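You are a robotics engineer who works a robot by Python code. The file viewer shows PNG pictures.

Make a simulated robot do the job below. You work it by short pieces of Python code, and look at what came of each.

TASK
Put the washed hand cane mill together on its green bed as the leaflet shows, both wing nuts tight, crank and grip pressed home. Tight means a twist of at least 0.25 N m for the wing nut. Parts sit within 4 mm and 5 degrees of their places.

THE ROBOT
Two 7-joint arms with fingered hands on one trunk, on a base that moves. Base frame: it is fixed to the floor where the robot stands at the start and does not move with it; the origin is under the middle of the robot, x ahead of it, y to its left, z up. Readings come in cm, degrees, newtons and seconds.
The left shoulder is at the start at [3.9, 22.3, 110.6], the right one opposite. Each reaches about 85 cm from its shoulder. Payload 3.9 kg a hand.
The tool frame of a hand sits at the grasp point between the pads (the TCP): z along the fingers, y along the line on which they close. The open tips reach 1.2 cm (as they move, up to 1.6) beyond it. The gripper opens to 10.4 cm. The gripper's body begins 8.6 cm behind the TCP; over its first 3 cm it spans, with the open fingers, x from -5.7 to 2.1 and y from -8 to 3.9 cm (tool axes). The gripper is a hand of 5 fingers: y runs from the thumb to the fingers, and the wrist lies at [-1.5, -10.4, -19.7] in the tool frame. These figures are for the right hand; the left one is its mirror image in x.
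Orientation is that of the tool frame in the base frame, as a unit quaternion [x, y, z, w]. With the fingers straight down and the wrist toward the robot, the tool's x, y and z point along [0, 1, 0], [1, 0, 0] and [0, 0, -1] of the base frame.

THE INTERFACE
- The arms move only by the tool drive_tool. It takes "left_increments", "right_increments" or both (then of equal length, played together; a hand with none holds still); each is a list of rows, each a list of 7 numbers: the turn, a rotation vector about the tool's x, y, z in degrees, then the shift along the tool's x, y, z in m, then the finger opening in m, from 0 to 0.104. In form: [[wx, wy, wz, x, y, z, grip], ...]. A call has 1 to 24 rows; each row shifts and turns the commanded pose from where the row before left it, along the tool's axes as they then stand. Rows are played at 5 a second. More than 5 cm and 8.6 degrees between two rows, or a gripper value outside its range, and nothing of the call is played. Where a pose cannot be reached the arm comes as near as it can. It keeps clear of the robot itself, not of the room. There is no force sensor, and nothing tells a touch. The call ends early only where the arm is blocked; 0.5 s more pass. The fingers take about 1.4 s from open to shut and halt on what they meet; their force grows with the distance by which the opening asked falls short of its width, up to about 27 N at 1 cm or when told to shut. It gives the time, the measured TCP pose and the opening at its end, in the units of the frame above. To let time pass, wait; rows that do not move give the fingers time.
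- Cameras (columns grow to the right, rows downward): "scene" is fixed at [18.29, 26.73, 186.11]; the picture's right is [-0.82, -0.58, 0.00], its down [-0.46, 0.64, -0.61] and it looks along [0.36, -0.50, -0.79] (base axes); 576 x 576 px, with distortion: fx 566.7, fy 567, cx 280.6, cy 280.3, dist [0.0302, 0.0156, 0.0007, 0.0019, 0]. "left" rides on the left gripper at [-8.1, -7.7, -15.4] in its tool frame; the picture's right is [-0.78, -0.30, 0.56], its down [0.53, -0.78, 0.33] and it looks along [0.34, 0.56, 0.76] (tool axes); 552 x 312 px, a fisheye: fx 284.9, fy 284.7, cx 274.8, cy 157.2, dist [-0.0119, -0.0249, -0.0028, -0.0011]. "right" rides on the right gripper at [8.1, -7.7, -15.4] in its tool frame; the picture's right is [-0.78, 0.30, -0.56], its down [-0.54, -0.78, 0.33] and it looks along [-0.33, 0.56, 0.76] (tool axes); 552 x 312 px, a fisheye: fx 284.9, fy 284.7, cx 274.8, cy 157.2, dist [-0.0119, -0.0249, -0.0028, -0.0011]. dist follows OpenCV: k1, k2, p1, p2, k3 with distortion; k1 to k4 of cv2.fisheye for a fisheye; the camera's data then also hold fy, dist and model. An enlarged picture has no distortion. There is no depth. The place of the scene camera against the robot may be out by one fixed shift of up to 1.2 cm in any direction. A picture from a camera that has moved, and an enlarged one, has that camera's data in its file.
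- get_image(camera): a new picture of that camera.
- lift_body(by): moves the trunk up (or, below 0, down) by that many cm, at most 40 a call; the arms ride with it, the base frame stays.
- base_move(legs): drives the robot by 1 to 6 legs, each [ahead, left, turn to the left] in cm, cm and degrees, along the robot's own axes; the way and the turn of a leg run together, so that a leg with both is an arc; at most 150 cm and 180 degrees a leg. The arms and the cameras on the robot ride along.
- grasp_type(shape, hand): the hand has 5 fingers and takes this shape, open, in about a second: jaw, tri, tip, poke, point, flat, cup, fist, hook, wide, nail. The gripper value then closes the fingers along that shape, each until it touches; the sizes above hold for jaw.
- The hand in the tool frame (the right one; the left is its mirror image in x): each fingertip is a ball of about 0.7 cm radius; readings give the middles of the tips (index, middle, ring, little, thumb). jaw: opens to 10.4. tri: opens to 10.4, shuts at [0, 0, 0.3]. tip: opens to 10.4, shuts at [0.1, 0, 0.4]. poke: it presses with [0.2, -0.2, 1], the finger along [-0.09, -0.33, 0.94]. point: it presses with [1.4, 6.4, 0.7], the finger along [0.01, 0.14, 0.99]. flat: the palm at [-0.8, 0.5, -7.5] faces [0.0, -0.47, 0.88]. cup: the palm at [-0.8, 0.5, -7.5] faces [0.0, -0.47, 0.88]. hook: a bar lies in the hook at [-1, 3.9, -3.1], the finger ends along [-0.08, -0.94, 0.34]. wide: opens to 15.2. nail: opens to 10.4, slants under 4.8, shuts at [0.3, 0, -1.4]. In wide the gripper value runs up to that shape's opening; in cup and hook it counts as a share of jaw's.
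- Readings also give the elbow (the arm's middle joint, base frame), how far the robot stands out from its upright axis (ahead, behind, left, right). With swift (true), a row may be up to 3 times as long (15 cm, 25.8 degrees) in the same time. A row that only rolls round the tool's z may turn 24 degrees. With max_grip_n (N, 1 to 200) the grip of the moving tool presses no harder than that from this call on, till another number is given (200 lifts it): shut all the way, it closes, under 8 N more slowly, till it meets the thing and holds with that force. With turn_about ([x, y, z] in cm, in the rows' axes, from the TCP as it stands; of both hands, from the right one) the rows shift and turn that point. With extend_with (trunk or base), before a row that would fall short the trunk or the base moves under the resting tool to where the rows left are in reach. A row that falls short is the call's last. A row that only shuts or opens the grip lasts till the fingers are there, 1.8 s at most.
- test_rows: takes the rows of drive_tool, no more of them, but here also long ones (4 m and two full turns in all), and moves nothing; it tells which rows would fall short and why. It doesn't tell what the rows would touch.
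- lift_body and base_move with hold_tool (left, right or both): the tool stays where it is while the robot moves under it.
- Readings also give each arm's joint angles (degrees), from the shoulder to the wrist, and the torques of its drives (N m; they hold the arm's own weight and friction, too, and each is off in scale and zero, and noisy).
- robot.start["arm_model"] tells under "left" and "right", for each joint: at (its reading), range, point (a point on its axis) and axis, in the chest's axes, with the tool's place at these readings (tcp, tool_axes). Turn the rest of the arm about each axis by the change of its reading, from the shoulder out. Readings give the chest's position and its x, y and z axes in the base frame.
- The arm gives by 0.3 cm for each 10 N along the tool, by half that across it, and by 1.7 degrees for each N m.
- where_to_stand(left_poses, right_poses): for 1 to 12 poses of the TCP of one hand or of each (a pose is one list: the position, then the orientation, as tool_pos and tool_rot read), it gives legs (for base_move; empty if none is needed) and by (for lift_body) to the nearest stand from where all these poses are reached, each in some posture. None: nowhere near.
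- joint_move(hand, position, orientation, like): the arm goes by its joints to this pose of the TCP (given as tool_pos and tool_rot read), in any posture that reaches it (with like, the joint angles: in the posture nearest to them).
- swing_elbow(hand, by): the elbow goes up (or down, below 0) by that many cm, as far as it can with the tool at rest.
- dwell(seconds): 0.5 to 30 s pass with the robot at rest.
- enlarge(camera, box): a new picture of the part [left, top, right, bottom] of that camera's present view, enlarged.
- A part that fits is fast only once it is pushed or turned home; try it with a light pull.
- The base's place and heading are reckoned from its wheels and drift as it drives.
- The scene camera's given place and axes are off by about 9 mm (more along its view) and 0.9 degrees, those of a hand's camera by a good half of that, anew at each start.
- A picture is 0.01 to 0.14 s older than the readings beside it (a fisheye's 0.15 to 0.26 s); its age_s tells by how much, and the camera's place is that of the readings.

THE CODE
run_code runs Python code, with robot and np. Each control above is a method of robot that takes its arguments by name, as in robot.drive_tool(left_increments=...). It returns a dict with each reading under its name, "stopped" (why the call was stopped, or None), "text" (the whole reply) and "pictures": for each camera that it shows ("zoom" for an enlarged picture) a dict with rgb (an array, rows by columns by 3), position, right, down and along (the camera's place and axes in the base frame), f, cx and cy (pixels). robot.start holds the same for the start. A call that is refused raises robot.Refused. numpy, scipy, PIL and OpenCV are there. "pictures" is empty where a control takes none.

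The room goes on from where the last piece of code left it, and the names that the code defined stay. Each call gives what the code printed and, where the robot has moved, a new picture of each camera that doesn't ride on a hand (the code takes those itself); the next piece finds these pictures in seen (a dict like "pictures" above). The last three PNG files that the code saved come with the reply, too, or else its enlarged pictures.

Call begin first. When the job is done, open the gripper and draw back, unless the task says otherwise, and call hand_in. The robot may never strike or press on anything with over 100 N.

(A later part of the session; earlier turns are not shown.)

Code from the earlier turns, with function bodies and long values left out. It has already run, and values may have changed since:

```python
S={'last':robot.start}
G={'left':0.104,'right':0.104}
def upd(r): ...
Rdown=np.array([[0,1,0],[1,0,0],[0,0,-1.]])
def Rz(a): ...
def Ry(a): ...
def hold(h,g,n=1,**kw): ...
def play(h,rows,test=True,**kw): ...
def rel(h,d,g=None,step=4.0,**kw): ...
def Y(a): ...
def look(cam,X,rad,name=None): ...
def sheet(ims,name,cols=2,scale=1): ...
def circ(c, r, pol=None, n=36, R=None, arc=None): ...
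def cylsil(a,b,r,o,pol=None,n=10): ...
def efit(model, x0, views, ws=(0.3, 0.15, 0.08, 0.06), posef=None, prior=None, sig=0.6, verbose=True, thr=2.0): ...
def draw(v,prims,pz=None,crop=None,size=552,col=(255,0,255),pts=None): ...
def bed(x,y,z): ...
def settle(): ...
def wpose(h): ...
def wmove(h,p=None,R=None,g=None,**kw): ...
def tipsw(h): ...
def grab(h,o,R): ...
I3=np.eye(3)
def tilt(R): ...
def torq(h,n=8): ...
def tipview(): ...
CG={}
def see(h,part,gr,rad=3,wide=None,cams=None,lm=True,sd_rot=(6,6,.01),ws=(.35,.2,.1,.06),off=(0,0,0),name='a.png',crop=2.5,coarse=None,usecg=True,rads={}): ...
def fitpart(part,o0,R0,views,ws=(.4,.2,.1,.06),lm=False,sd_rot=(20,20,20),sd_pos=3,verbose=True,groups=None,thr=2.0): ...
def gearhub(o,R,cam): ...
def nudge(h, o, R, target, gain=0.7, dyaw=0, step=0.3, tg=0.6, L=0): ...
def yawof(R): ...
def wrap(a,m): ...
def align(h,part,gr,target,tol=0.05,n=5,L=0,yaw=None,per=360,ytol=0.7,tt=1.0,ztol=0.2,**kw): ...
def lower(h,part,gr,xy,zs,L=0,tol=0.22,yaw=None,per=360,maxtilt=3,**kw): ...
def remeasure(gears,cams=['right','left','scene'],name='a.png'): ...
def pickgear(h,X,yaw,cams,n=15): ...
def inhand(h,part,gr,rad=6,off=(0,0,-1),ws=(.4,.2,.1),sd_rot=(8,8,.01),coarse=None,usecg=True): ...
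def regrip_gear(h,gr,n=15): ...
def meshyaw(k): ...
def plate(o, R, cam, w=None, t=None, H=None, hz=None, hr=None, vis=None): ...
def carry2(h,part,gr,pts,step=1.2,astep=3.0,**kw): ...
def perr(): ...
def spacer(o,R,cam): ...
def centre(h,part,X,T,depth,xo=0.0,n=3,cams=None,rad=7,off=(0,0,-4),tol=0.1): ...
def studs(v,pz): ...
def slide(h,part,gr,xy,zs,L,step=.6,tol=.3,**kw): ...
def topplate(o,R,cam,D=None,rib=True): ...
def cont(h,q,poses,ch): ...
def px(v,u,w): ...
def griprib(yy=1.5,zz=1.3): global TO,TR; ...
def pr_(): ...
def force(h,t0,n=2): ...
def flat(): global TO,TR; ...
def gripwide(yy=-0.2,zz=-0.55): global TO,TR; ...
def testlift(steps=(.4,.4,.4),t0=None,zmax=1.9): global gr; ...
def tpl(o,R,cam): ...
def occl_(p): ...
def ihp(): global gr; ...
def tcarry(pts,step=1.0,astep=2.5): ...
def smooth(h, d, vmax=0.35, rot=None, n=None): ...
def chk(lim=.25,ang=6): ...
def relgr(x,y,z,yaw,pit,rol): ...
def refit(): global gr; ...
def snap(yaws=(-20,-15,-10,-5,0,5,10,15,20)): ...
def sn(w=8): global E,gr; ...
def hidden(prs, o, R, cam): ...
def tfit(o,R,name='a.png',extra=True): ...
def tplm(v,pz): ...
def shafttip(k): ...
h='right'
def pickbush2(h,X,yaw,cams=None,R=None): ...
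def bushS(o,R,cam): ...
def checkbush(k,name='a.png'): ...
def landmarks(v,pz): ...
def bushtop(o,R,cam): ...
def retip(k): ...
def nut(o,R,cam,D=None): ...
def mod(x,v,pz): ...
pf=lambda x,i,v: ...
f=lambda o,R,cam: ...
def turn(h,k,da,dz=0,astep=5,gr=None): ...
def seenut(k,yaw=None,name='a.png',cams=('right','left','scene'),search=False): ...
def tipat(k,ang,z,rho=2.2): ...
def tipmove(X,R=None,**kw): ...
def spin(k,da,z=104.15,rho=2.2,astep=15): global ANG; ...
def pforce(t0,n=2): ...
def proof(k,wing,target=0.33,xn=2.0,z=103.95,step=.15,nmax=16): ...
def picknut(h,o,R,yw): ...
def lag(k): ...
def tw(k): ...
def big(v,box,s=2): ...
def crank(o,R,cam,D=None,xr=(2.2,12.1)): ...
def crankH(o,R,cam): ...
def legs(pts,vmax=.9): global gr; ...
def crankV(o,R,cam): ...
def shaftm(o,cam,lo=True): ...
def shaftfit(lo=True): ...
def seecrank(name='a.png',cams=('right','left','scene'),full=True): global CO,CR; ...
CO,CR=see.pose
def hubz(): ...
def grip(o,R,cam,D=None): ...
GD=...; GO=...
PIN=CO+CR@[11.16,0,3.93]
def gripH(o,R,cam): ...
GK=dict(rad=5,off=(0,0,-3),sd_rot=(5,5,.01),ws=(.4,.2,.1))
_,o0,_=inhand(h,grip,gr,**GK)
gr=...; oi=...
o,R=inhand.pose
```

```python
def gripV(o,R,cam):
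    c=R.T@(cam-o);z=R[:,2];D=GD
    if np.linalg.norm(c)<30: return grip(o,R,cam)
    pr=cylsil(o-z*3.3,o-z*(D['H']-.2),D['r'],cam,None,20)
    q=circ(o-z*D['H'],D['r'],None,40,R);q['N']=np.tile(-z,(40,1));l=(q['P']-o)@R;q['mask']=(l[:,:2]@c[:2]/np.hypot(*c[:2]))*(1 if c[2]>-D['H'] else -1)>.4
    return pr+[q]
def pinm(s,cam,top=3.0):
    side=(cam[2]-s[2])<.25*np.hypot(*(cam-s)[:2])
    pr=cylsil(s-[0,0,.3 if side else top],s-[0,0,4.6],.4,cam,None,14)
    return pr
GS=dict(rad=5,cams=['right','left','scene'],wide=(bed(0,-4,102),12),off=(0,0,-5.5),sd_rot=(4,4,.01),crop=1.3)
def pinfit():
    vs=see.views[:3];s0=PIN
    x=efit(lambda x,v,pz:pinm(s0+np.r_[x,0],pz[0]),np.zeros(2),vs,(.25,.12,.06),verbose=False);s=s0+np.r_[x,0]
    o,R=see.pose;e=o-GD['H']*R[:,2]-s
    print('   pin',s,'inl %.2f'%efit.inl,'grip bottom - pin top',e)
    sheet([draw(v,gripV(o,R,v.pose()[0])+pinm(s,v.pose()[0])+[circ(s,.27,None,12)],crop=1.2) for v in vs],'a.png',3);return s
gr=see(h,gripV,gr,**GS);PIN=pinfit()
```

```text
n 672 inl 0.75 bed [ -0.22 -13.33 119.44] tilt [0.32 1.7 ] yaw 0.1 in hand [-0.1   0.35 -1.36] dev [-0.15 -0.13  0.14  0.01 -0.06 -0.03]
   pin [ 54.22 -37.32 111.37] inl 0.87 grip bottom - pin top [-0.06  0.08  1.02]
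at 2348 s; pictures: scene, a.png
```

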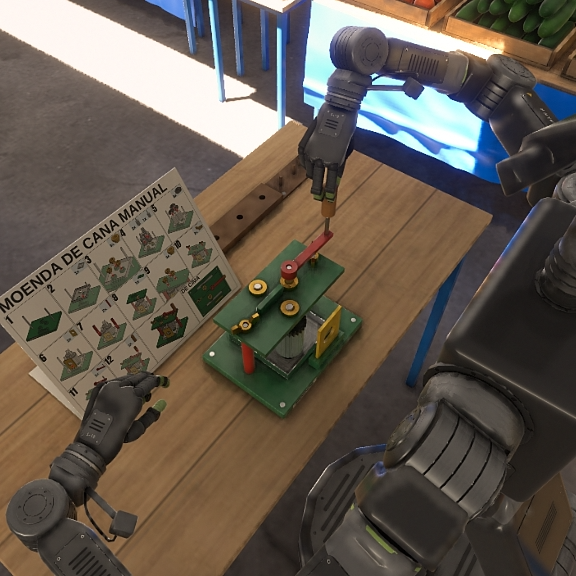

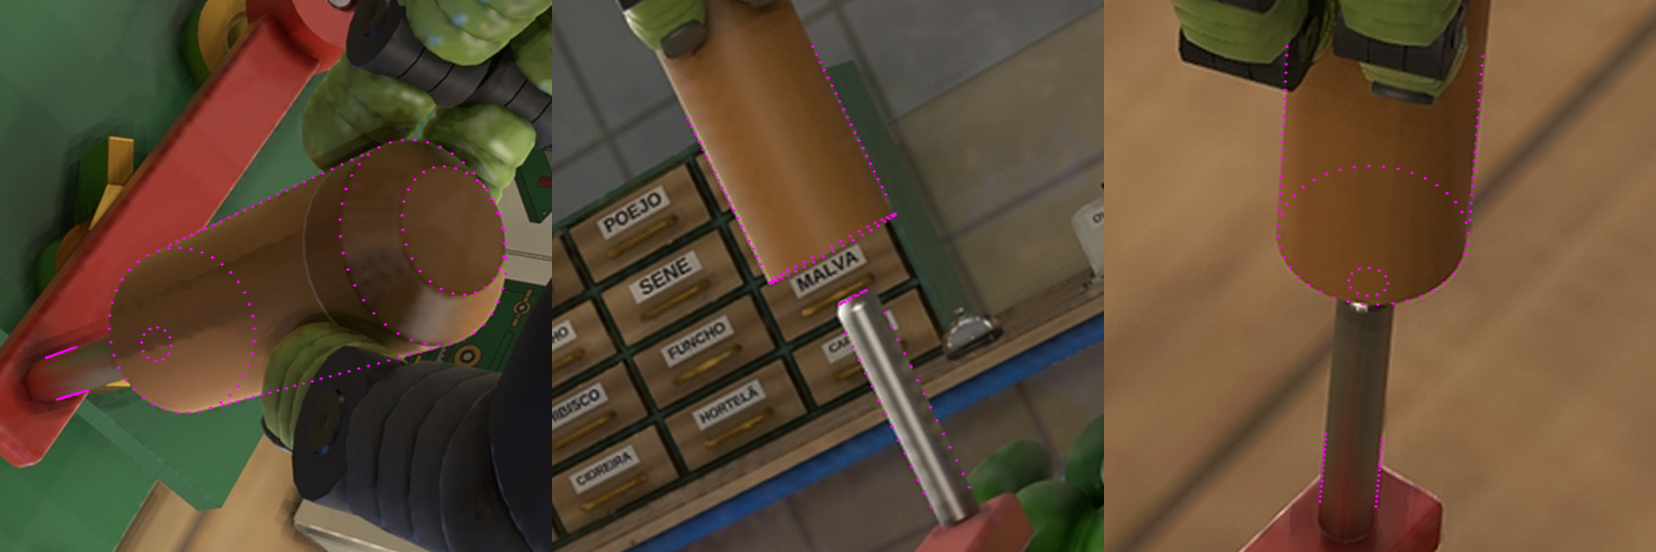

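```python
Hh=GD['H']
gr=align(h,gripV,gr,np.r_[PIN[:2],PIN[2]+Hh+.35],tol=.08,n=4,L=Hh,tt=1.3,**GS);pinfit()
t0=torq(h,2)
for dz in (0,-.35,-.8):
    gr,ok=lower(h,gripV,gr,PIN,[PIN[2]+Hh+dz],L=Hh,maxtilt=4,**GS);F=pforce(t0,1);print('    F',F.round(1),S['last']['right_grip_width'])
    if not ok or F[2]<-3: break
pinfit();
```

```text
n 703 inl 0.78 bed [ -0.23 -13.53 118.84] tilt [-1.11  0.23] yaw 0.2 in hand [-0.07  0.38 -1.33] dev [ 0.02 -0.17  0.3  -0.13 -0.13 -0.03]
n 695 inl 0.77 bed [ -0.3  -13.52 118.78] tilt [-1.07  0.29] yaw 0.2 in hand [ 0.05  0.32 -1.23] dev [-0.06 -0.2   0.36 -0.09 -0.14 -0.01]
   err [0.02 0.06]
   pin [ 54.2  -37.32 111.37] inl 0.88 grip bottom - pin top [0.04 0.06 0.36]
n 680 inl 0.75 bed [ -0.17 -13.57 118.39] tilt [1.01 0.18] yaw 0.3 in hand [-0.12  0.36 -1.26] dev [ 0.05 -0.2   0.16 -0.07 -0.15  0.1 ]
    F [ 0.   0.2 -0.1] 1.75
n 682 inl 0.79 bed [ -0.14 -13.64 118.1 ] tilt [0.79 0.42] yaw 0.4 in hand [-0.04  0.32 -1.36] dev [-0.05 -0.21  0.13 -0.06 -0.08 -0.04]
    F [-0.1  0.   0.6] 1.82
n 684 inl 0.76 bed [ -0.33 -13.55 117.62] tilt [-1.42  0.54] yaw 0.5 in hand [-0.05  0.28 -1.23] dev [ 0.   -0.2   0.27 -0.14 -0.19 -0.03]
    F [-0.2  0.2  0.1] 1.92
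   pin [ 54.21 -37.32 111.37] inl 0.87 grip bottom - pin top [ 0.05  0.   -0.8 ]
at 2358 s; pictures: scene, a.png
```

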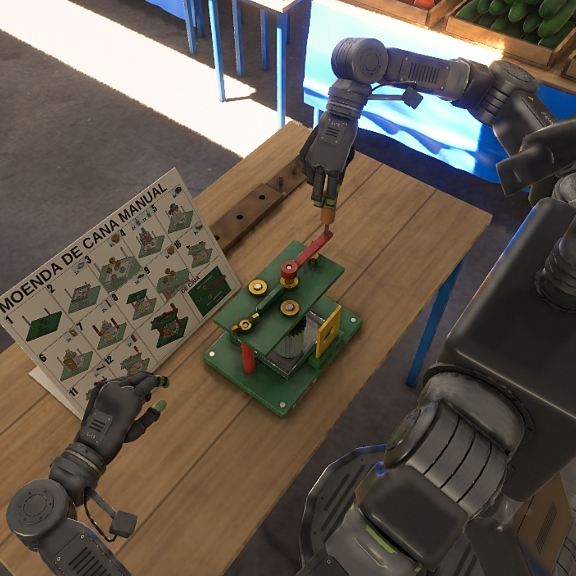

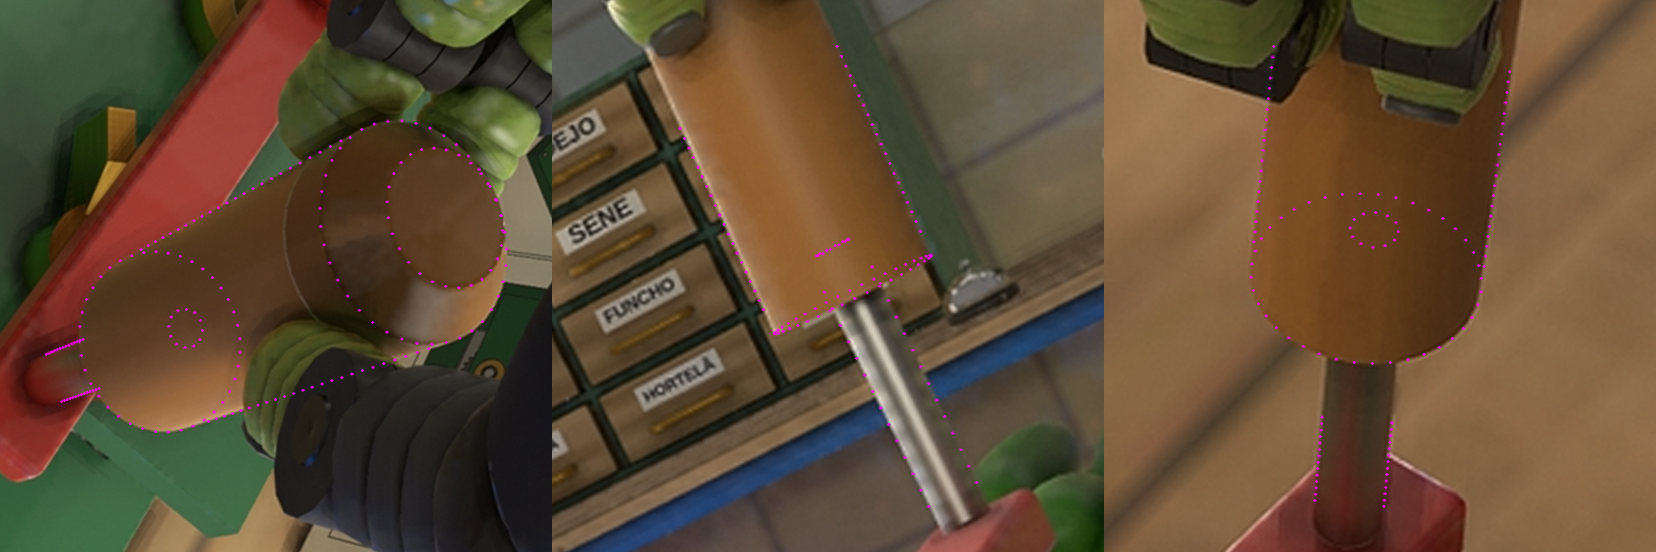

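```python
for z in (116.6,115.6,114.6,113.9,113.5):
    gr,ok=slide(h,gripV,gr,PIN,[z],Hh,step=.4,**GS);F=pforce(t0,1);print('    F',F.round(1),S['last']['right_grip_width'])
    if not ok or F[2]<-3: break
```

```text
n 687 inl 0.78 bed [ -0.06 -13.69 116.55] tilt [ 0.59 -0.43] yaw 0.5 in hand [-0.01  0.31 -1.28] dev [ 0.08 -0.13  0.12  0.01 -0.1   0.04]
    F [-0.  -0.3  0.1] 1.79
n 711 inl 0.76 bed [ -0.15 -13.57 115.65] tilt [0.12 0.46] yaw 0.6 in hand [ 0.01  0.29 -1.36] dev [-0.01 -0.05  0.26  0.02 -0.18  0.  ]
    F [-0.3 -0.4  0.3] 1.87
n 723 inl 0.76 bed [ -0.25 -13.64 114.54] tilt [-0.74  0.18] yaw 0.6 in hand [-0.03  0.26 -1.22] dev [-0.07 -0.14  0.15  0.02 -0.09  0.1 ]
    F [-0.7 -0.7  0.5] 1.87
n 730 inl 0.78 bed [ -0.16 -13.58 113.94] tilt [0.02 0.41] yaw 0.7 in hand [-0.01  0.36 -1.27] dev [ 0.04 -0.16  0.32 -0.04 -0.24  0.1 ]
    F [-0.8 -0.1  0.6] 1.87
n 722 inl 0.78 bed [ -0.23 -13.68 113.51] tilt [-0.15  0.38] yaw 0.7 in hand [-0.02  0.3  -1.16] dev [-0.09 -0.18  0.1   0.07 -0.11  0.07]
    F [-0.7  0.1 -1.1] 1.82
at 2368 s; pictures: scene, a.png
```

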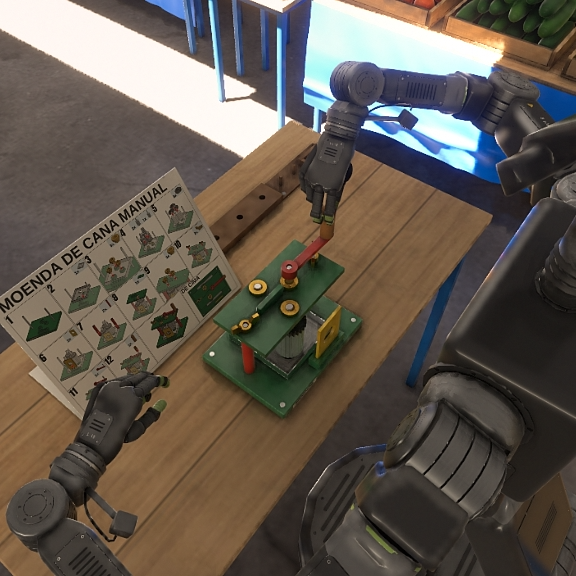

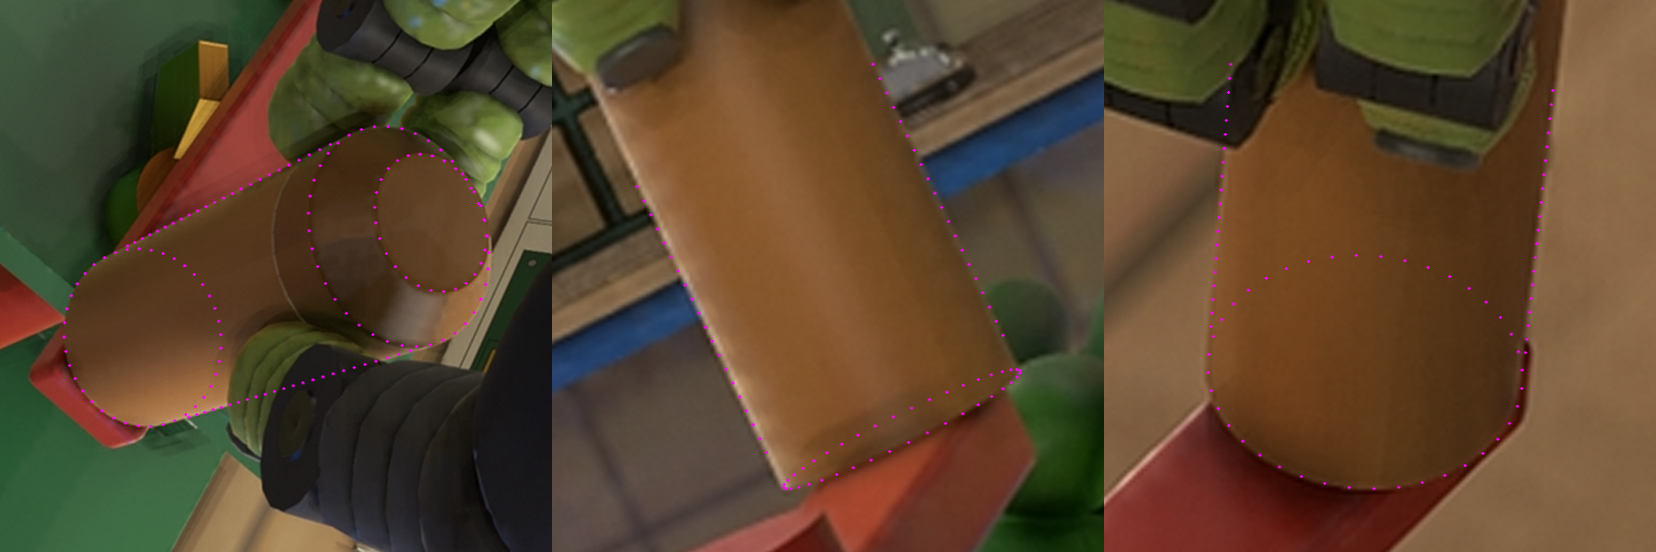

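```python
GO,GR=see.pose
hold(h,0.045,4);rel(h,[0,0,6],step=1.2)
upd(robot.grasp_type(shape='poke',hand='right'));G[h]=0.104;hold(h,0.0,3,max_grip_n=200)
RP2=Rz(90)@Ry(-15)@Rdown
def seegrip(name='a.png',cams=('right','left','scene'),quiet=False):
    global GO,GR
    settle();a=[look(c,GO+[0,0,-4],5) for c in cams];ws=[look(c,bed(0,-4,102),12) for c in cams if c!='scene']
    for w in ws: w.lmonly=True
    for c in cams:
        if c=='scene': continue
        vv=[v for v in a+ws if v.cam==c]
        d=efit(lambda x,v,pz:landmarks(v,pz),np.zeros(6),vv,(.35,.2,.1),lambda x,i,v:v.pose(x),lambda x:x/np.array([.12,.12,.12,.1,.1,.1]),verbose=False)
        for v in vv: v.d=d.copy()
    GO,GR=fitpart(gripF,GO,GR,a+ws,ws=(.35,.2,.1,.06),lm=True,sd_rot=(3,3,.01),verbose=False)
    print('grip inl %.2f'%efit.inl,GO,'tilt',tilt(GR),'rel pin base',GO-GD['H']*GR[:,2]-(CO+CR@[11.16,0,-1]))
    sheet([draw(v,gripF(GO,GR,v.pose()[0]),crop=1.3) for v in a],name,3);seegrip.views=a
def gripF(o,R,cam):
    c=R.T@(cam-o)
    return grip(o,R,cam) if c[2]>5 else gripV(o,R,cam)+[dict(circ(o,GD['rt'],None,16,R),N=np.tile(R[:,2],(16,1)))]
tipmove(GO+[0,0,3.5],RP2,step=1.5);seegrip();print(tipsw(h)[0]-GO)
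```

```text
grip inl 0.82 [ 54.16 -37.34 113.7 ] tilt [0.37 0.43] rel pin base [-0.05 -0.07  0.21]
[ 0.01 -0.36  3.1 ]
at 2375 s; pictures: scene, a.png
```

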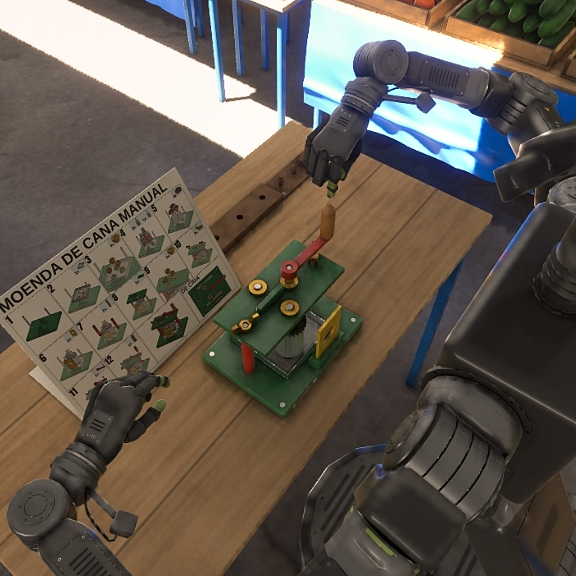

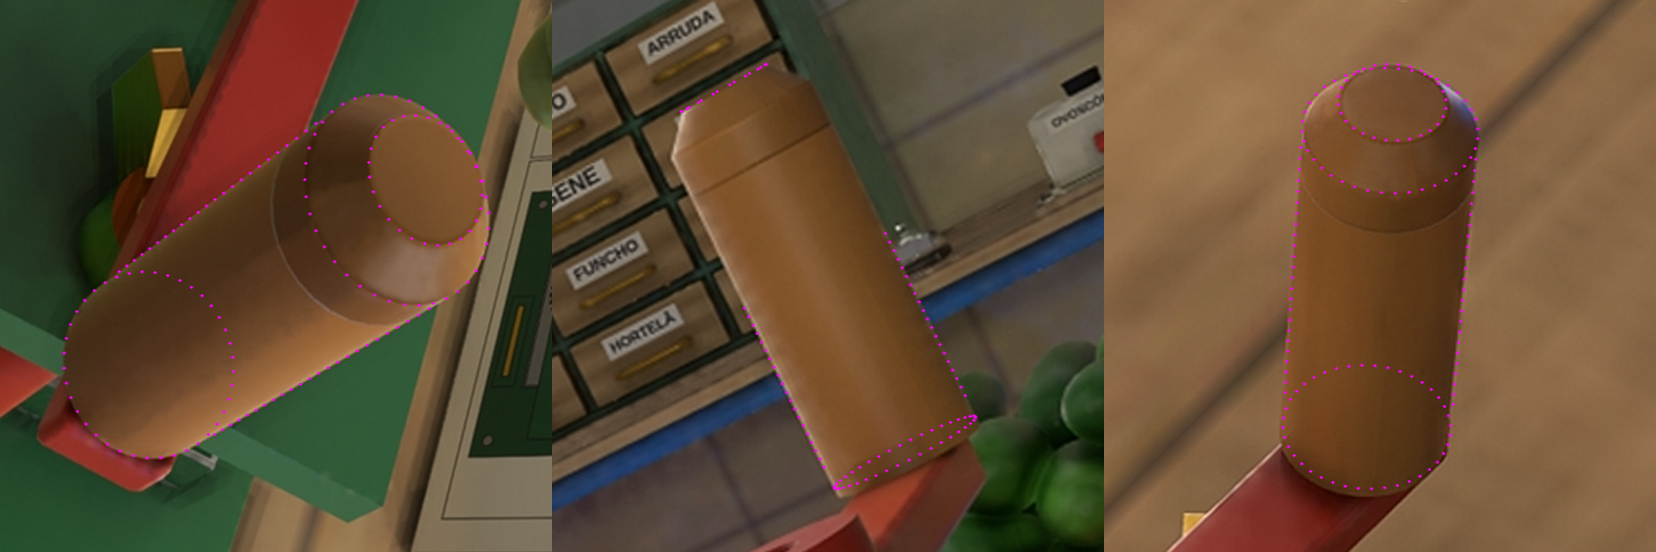

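```python
GD['H']=7.2
rel(h,[0,.36,-2.0],step=.6);settle();print(tipsw(h)[0]-GO)
def gz():
    v=look('left',GO+[0,0,-4],5);v.d=seegrip.views[1].d.copy()
    x=efit(lambda x,vv,pz:gripV(GO+[x[1],0,x[0]],GR,pz[0]),np.zeros(2),[v],(.3,.15,.08),verbose=False);gz.v=v;return x.round(2)
t0=torq(h,4);print(gz())
for i in range(16):
    tp=tipsw(h)[0]-GO
    rel(h,[*np.clip(-.4*tp[:2],-.08,.08),-.15],step=.2);F=pforce(t0,2);tp=tipsw(h)[0]-GO
    print(i,'F',F.round(1),'grip dz,dx',gz(),'tip',tp.round(2))
    if F[2]<-14 or np.hypot(*tp[:2])>.8 or tp[2]<-.2: break
sheet([draw(gz.v,[]),draw(look('right',GO,5),[]),draw(look('scene',GO,3.5),[])],'a.png',3)
```

```text
[-0.03  0.15  1.04]
[-0.01  0.  ]
0 F [ 0.1 -0.3  0.2] grip dz,dx [-0.01  0.  ] tip [-0.04  0.08  0.89]
1 F [ 0.2 -0.4  0.4] grip dz,dx [-0.01  0.  ] tip [ 0.1  -0.07  0.69]
2 F [ 0.2 -0.4  0. ] grip dz,dx [-0.01  0.  ] tip [-0.01 -0.01  0.64]
3 F [ 0.3  0.8 -1.8] grip dz,dx [-0.14  0.14] tip [-0.    0.1   0.76]
4 F [ 0.1  0.2 -2. ] grip dz,dx [-0.17  0.12] tip [-0.2   0.04  0.54]
5 F [-0.   0.4 -4.2] grip dz,dx [-0.17  0.14] tip [0.19 0.12 0.49]
6 F [-0.6 -0.1 -6. ] grip dz,dx [-0.13  0.15] tip [-0.01  0.08  0.41]
7 F [-0.4  0.4 -7.9] grip dz,dx [-0.13  0.15] tip [ 0.03 -0.02  0.31]
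8 F [-1.   0.7 -9.7] grip dz,dx [-0.08  0.1 ] tip [-0.02 -0.01  0.28]
9 F [ -0.6   0.1 -11.7] grip dz,dx [-0.22 -0.02] tip [-0.03 -0.05  0.27]
10 F [ -0.4   0.4 -15.1] grip dz,dx [-0.28  0.01] tip [0.02 0.16 0.16]
at 2396 s; pictures: scene, a.png
```

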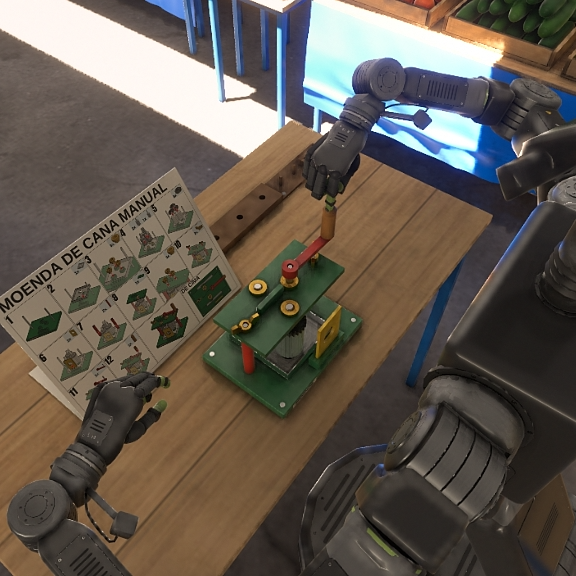

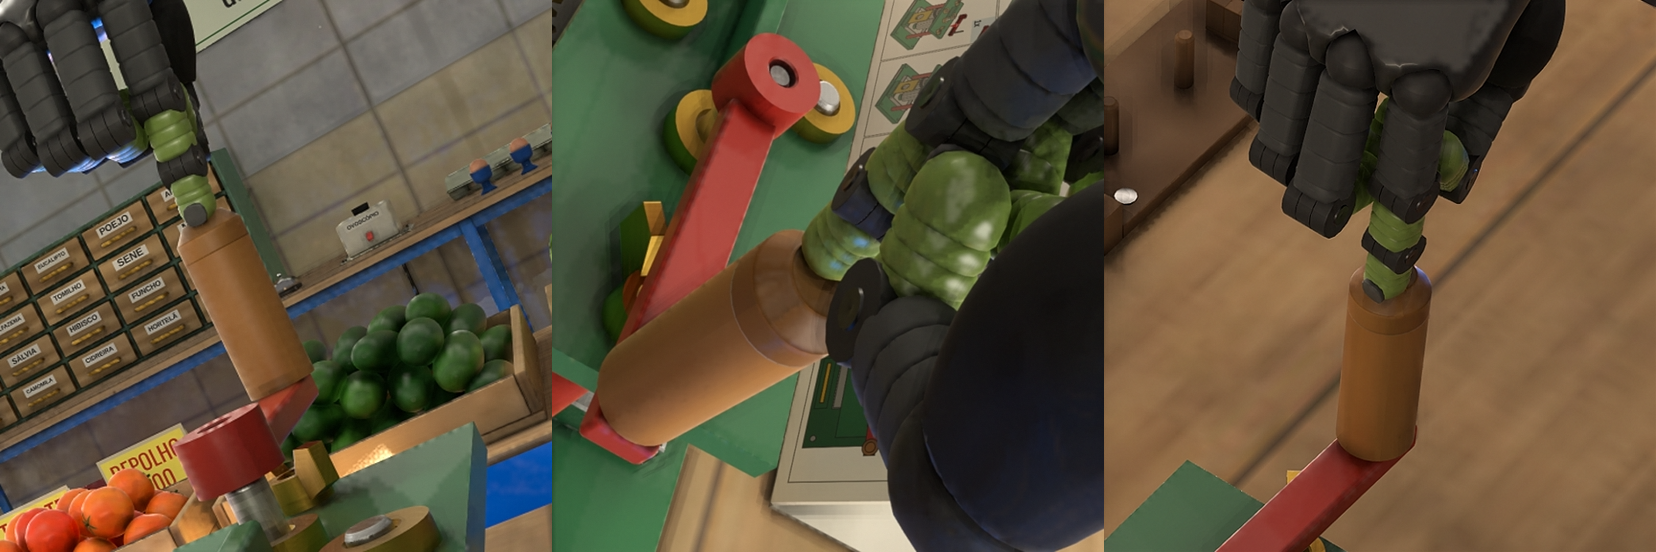

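```python
rel(h,[0,0,1.5],step=.3);rel(h,[0,0,4],step=1.5)
upd(robot.grasp_type(shape='tri',hand='right'));G[h]=0.104;hold(h,0.055,3)
wmove(h,GO+[0,0,3.5],Y(100),step=1.5);seecrank('b.png');seegrip()
CG.pop(h,None)
GK0=dict(rad=5,off=(0,0,-3),sd_rot=(.5,.5,.01),ws=(.4,.2,.1),usecg=False)
gr,oi,inl=inhand(h,grip,grab(h,GO,I3),**GK0);o,R=inhand.pose
for i in range(3):
    p,T=wpose(h);e=oi-[0,0.05,-1.6]
    if i and np.abs(e[:2]).max()<.1: break
    rel(h,T@e*(1 if i==0 else .7),step=.7);gr,oi,inl=inhand(h,grip,grab(h,o,I3),**GK0);o,R=inhand.pose
```

```text
crank inl 0.72 bed [  0.03  -2.41 107.4 ] tilt [ 0.08 -0.07] yaw -93.2 shaft tip rel hub top -0.18 (inl 0.61)
grip inl 0.80 [ 54.14 -37.29 113.71] tilt [0.12 0.02] rel pin base [ 0.   -0.02  0.13]
  t 2404.6 w 5.44 inl 0.89 in hand [-0.13 -0.28  3.42] axis [0.15 0.04]
  t 2407.3 w 5.44 inl 0.85 in hand [ 0.07  0.04 -1.6 ] axis [0.14 0.01]
at 2407 s; pictures: scene, b.png, a.png
```

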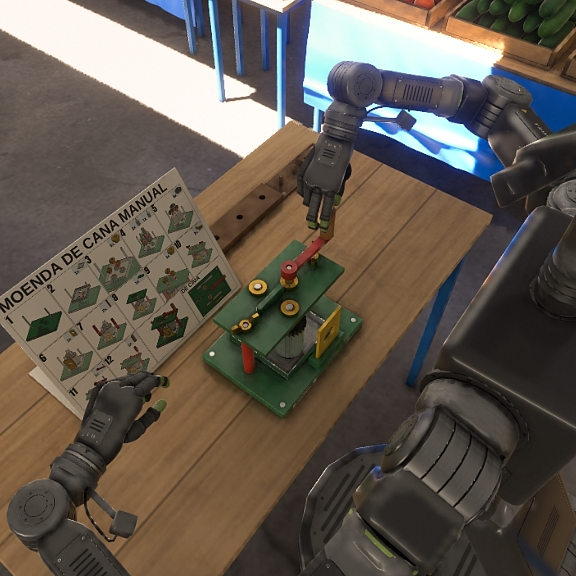

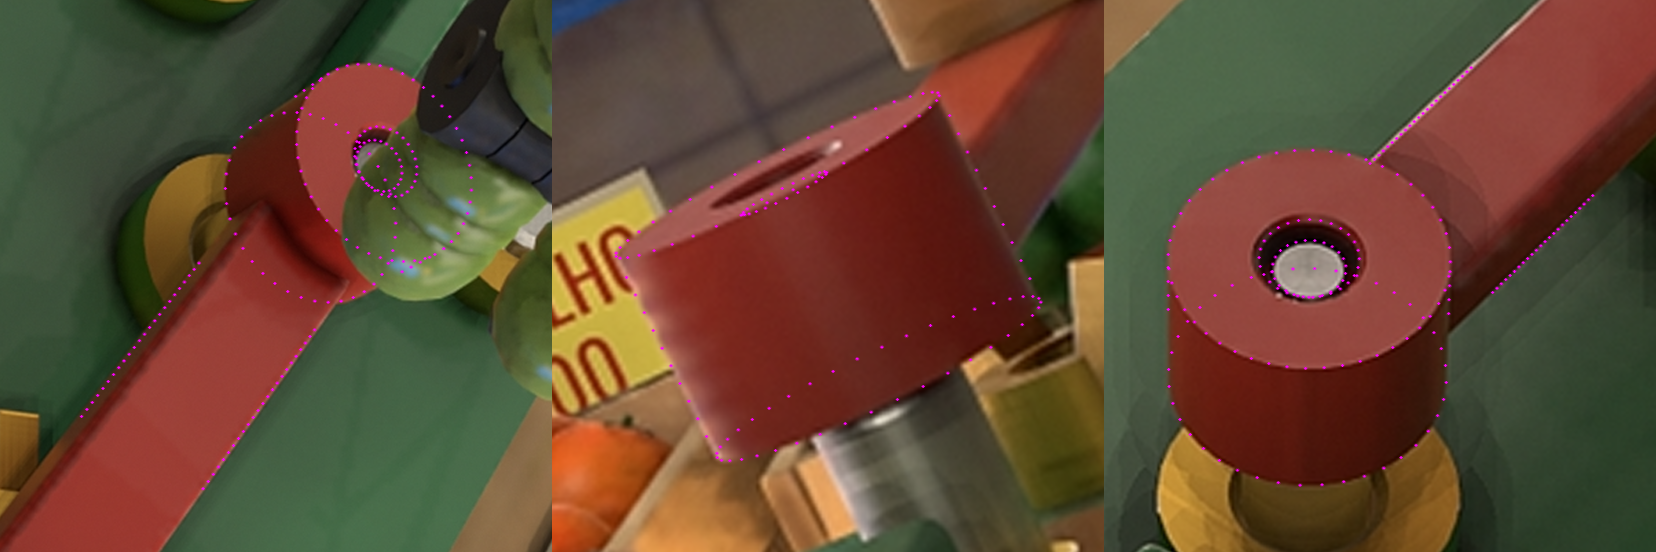

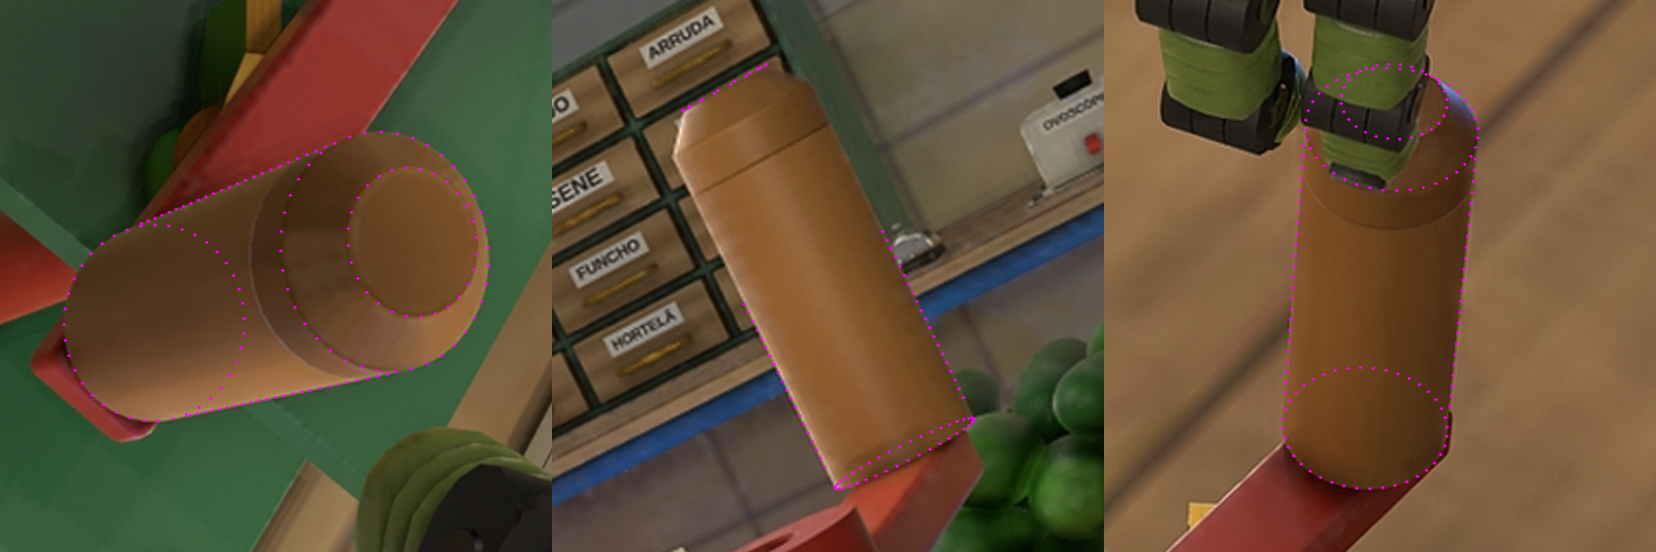

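```python
t0=torq(h,4)
hold(h,0.034,3,max_grip_n=12);hold(h,0.024,3);hold(h,0.015,3);upd(robot.dwell(seconds=1.0));print(S['last']['right_grip_width'],pforce(t0,2),gz())
for i in range(7):
    rel(h,[0,0,.12],step=.2);F=pforce(t0,2);d=gz()
    print(i,'F',F.round(1),'grip dz,dx',d,wpose(h)[0]-GO)
    if F[2]>3.3 or d[0]>.7: break
sheet([draw(gz.v,[]),draw(look('right',GO-[0,0,4],5),[]),draw(look('scene',GO-[0,0,6],3.5),[])],'a.png',3)
```

```text
1.92 [ 0.47 -0.36  0.96] [-0.01  0.02]
0 F [ 0.3 -2.   4.8] grip dz,dx [-0.01  0.07] [ 0.16 -0.21 -1.38]
at 2418 s; pictures: scene, a.png
```

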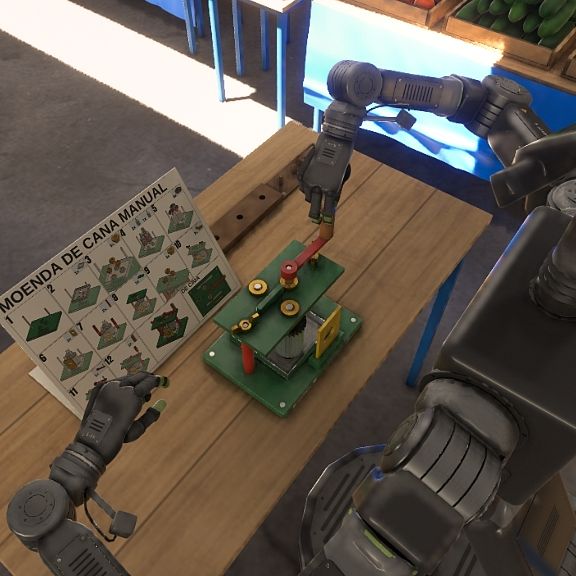

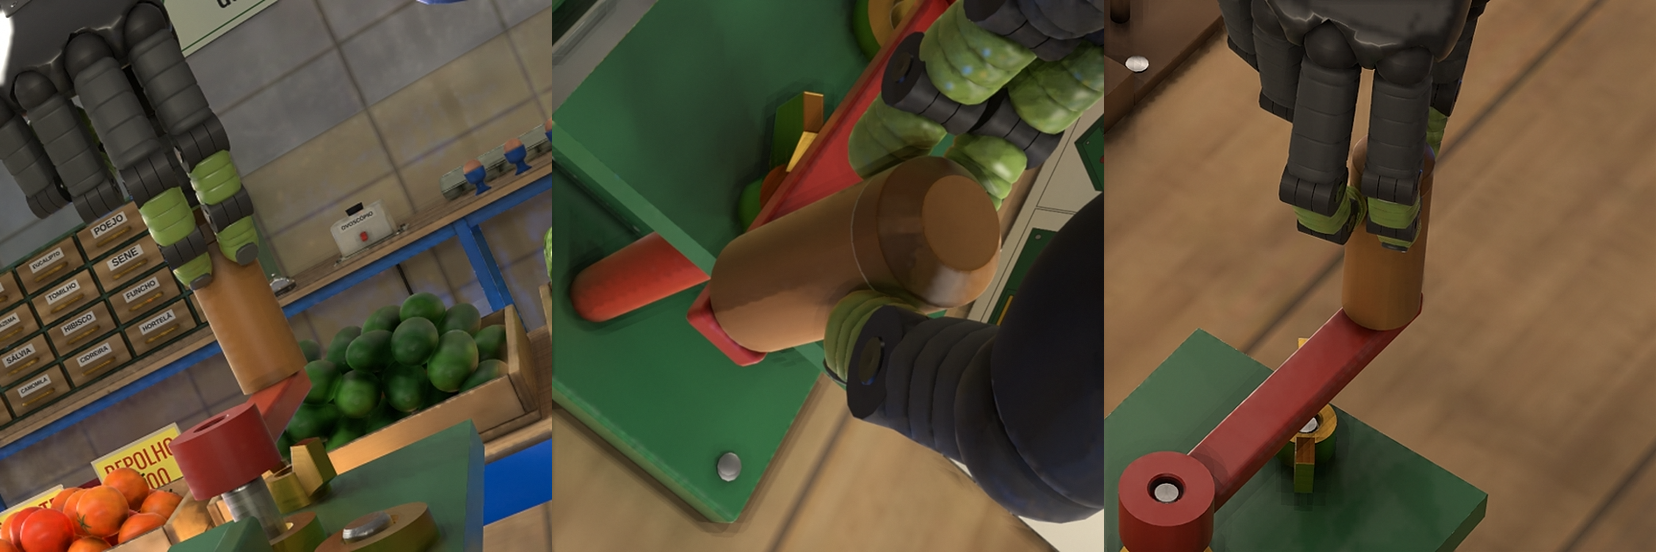

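```python
print(pforce(t0,4),gz())
rel(h,[0,0,.08],step=.2);print(pforce(t0,3),gz())
hold(h,0.055,5);print(pforce(t0,2));rel(h,[0,0,6],step=1.2)
seecrank('b.png');seegrip()
```

```text
[ 0.01 -1.6   4.27] [0.   0.01]
[ 0.29 -0.21  0.3 ] [-0.08  0.05]
[ 0.3  -0.12  0.03]
crank inl 0.71 bed [  0.04  -2.5  107.4 ] tilt [-0.03 -0.02] yaw -93.3 shaft tip rel hub top -0.21 (inl 0.83)
grip inl 0.81 [ 54.15 -37.4  113.69] tilt [0.13 0.01] rel pin base [ 0.02 -0.04  0.09]
at 2429 s; pictures: scene, b.png, a.png
```

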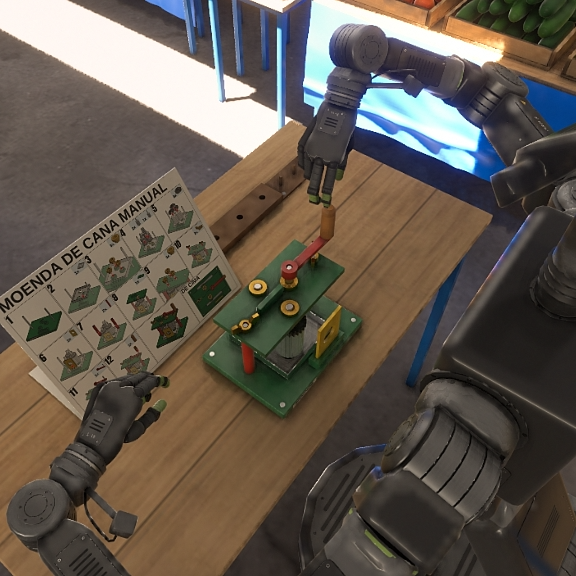

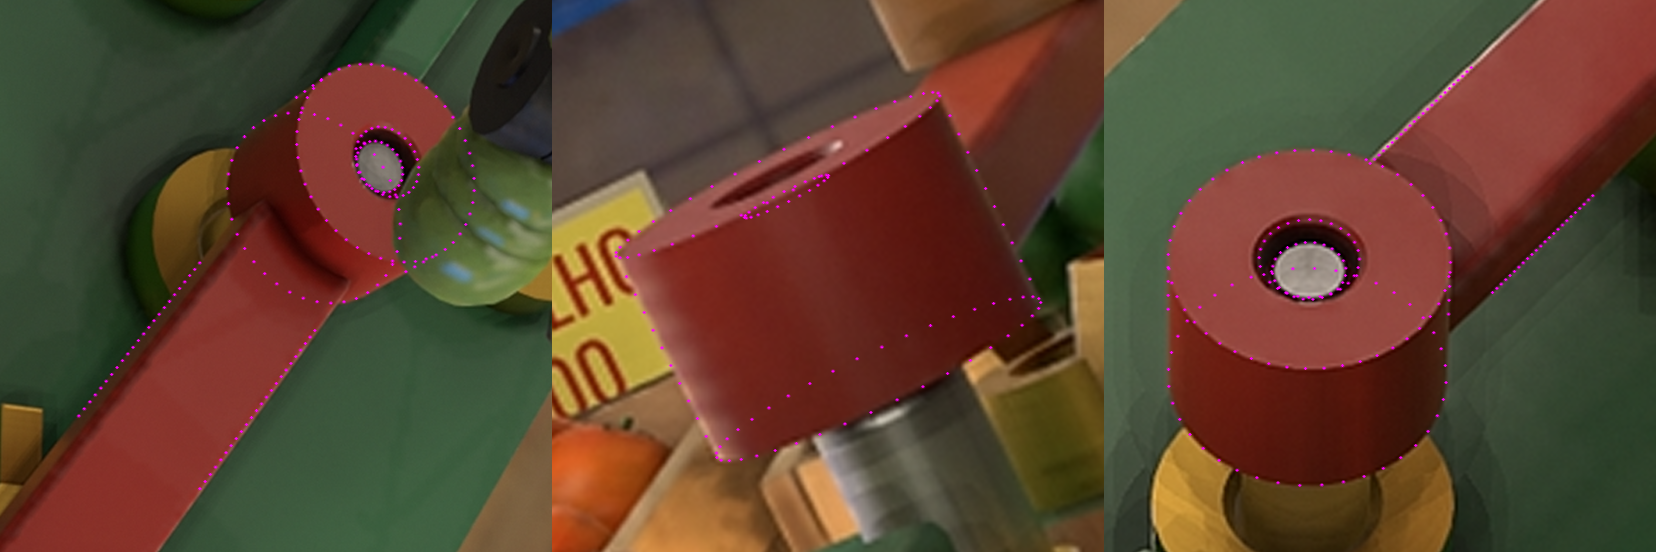

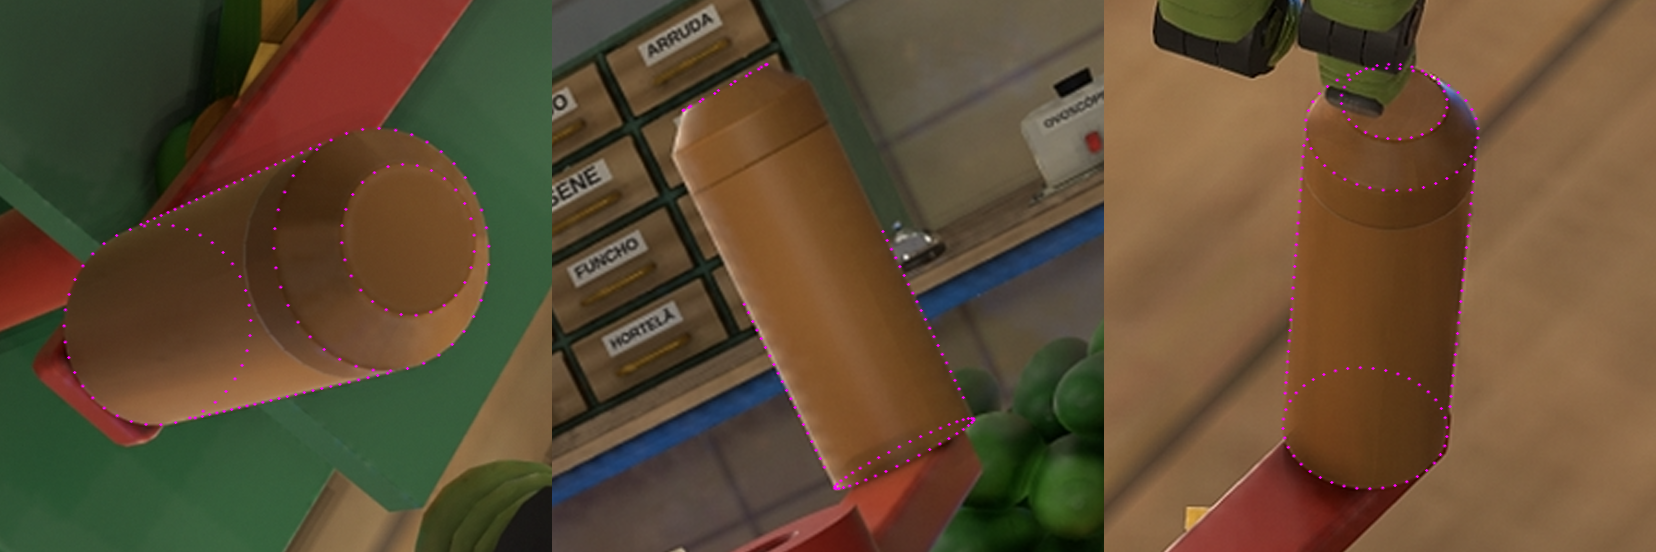

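```python
CG.pop(h,None)
gr,oi,inl=inhand(h,grip,grab(h,GO,I3),**GK0);o,R=inhand.pose
for i in range(3):
    p,T=wpose(h);e=oi-[0,0.05,-2.0]
    if i and np.abs(e[:2]).max()<.1: break
    rel(h,T@e*(1 if i==0 else .7),step=.7);gr,oi,inl=inhand(h,grip,grab(h,o,I3),**GK0);o,R=inhand.pose
t0=torq(h,4)
hold(h,0.034,3,max_grip_n=6);hold(h,0.024,3);hold(h,0.018,3);upd(robot.dwell(seconds=1.0));print(S['last']['right_grip_width'],pforce(t0,2),gz(),wpose(h)[0]-GO)
for i in range(4):
    play(h,[[0,0,0,0,0,-.0015,G[h]]]);F=pforce(t0,2);d=gz()
    print(i,'F',F.round(1),'grip dz,dx',d,wpose(h)[0]-GO)
    if F[2]>5.5 or d[0]>.7: break
sheet([draw(gz.v,[]),draw(look('right',GO-[0,0,4],5),[]),draw(look('scene',GO-[0,0,6],3.5),[])],'a.png',3)
```

```text
t 2429.3 w 5.58 inl 0.85 in hand [ 0.13 -0.07  4.58] axis [0.16 0.01]
  t 2432.3 w 5.58 inl 0.80 in hand [-0.    0.07 -2.  ] axis [ 0.18 -0.  ]
1.91 [-0.32 -0.45  0.04] [-0.02 -0.06] [-0.02 -0.17 -1.83]
0 F [-0.4 -0.3  0. ] grip dz,dx [-0.   -0.09] [ 0.01 -0.16 -1.68]
1 F [-0.1 -0.7  0.3] grip dz,dx [ 0.2 -0.1] [ 0.05 -0.29 -1.55]
2 F [-0.1 -0.4  0.6] grip dz,dx [-0.06 -0.07] [ 0.01 -0.22 -1.48]
3 F [-0.1 -0.5  0.3] grip dz,dx [ 0.  -0.1] [ 0.08 -0.18 -1.23]
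at 2447 s; pictures: scene, a.png
```

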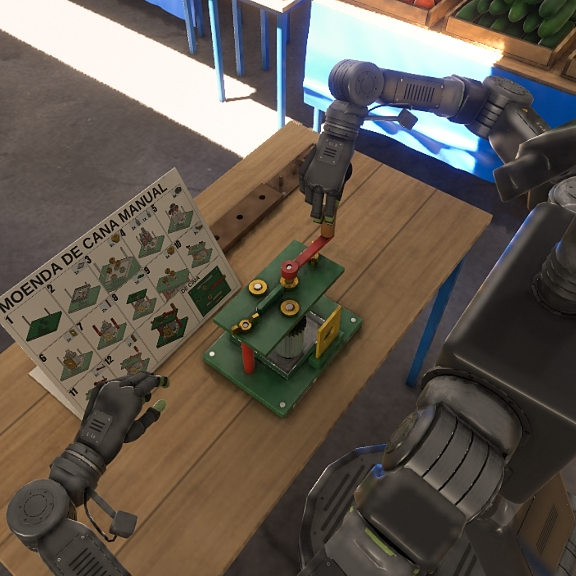

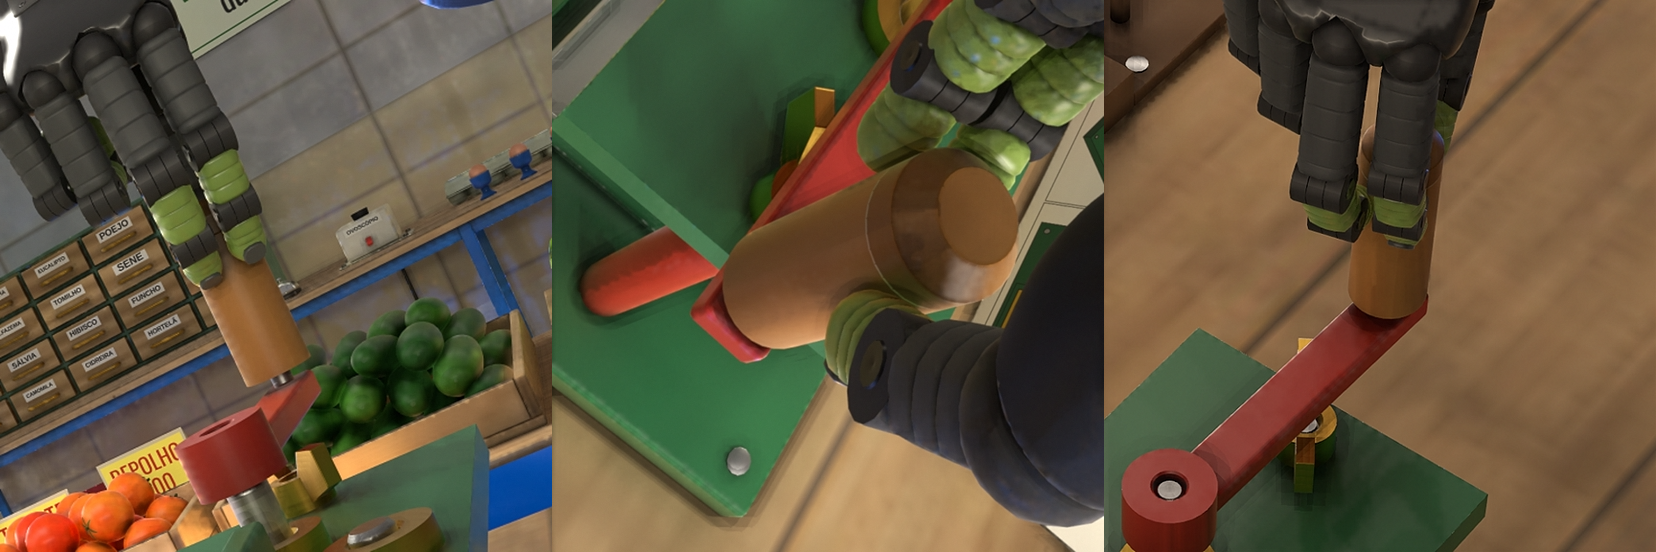

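```python
play(h,[[0,0,0,0,0,.0025,G[h]]]*2);hold(h,0.05,4);rel(h,[0,0,6.5],step=1.2)
def pressgrip(Fmax=15):
    global t0
    upd(robot.grasp_type(shape='poke',hand='right'));G[h]=0.104;hold(h,0.0,3,max_grip_n=200)
    tipmove(GO+[0,.3,3.5],RP2,step=1.5);seegrip()
    e=tipsw(h)[0]-GO;rel(h,[-e[0],-e[1],1.0-e[2]],step=.6);settle();t0=torq(h,4)
    for i in range(18):
        tp=tipsw(h)[0]-GO
        rel(h,[*np.clip(-.4*tp[:2],-.08,.08),-.15],step=.2);F=pforce(t0,2);tp=tipsw(h)[0]-GO
        print(i,'F',F.round(1),'tip',tp.round(2))
        if F[2]<-Fmax or np.hypot(*tp[:2])>.8 or tp[2]<-.3: break
    rel(h,[0,0,1.5],step=.3);rel(h,[0,0,4],step=1.5)
    upd(robot.grasp_type(shape='tri',hand='right'));G[h]=0.104;hold(h,0.055,3)
    wmove(h,GO+[0,0,3.5],Y(100),step=1.5);seecrank('b.png');seegrip()
pressgrip(15)
```

```text
grip inl 0.83 [ 54.09 -37.32 113.7 ] tilt [0.1  0.01] rel pin base [-0.05  0.04  0.1 ]
0 F [ 0.  -0.2 -0.2] tip [-0.02 -0.05  0.65]
1 F [-0.4  1.  -2.9] tip [ 0.05 -0.34  0.46]
2 F [ 0.4  2.6 -6.8] tip [-0.07 -0.14  0.56]
3 F [  0.2   3.9 -10.1] tip [-0.05 -0.18  0.56]
4 F [  0.4   4.5 -11.8] tip [ 0.16 -0.05  0.68]
5 F [ -0.3   2.  -11.7] tip [-0.02 -0.46  0.57]
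6 F [ -0.1   7.  -17.8] tip [-0.06 -0.07  0.57]
crank inl 0.73 bed [  0.04  -2.41 107.4 ] tilt [-0.02 -0.18] yaw -93.3 shaft tip rel hub top -0.18 (inl 0.67)
grip inl 0.81 [ 54.12 -37.29 113.71] tilt [0.08 0.02] rel pin base [-0.01 -0.02  0.14]
at 2479 s; pictures: scene, b.png, a.png
```

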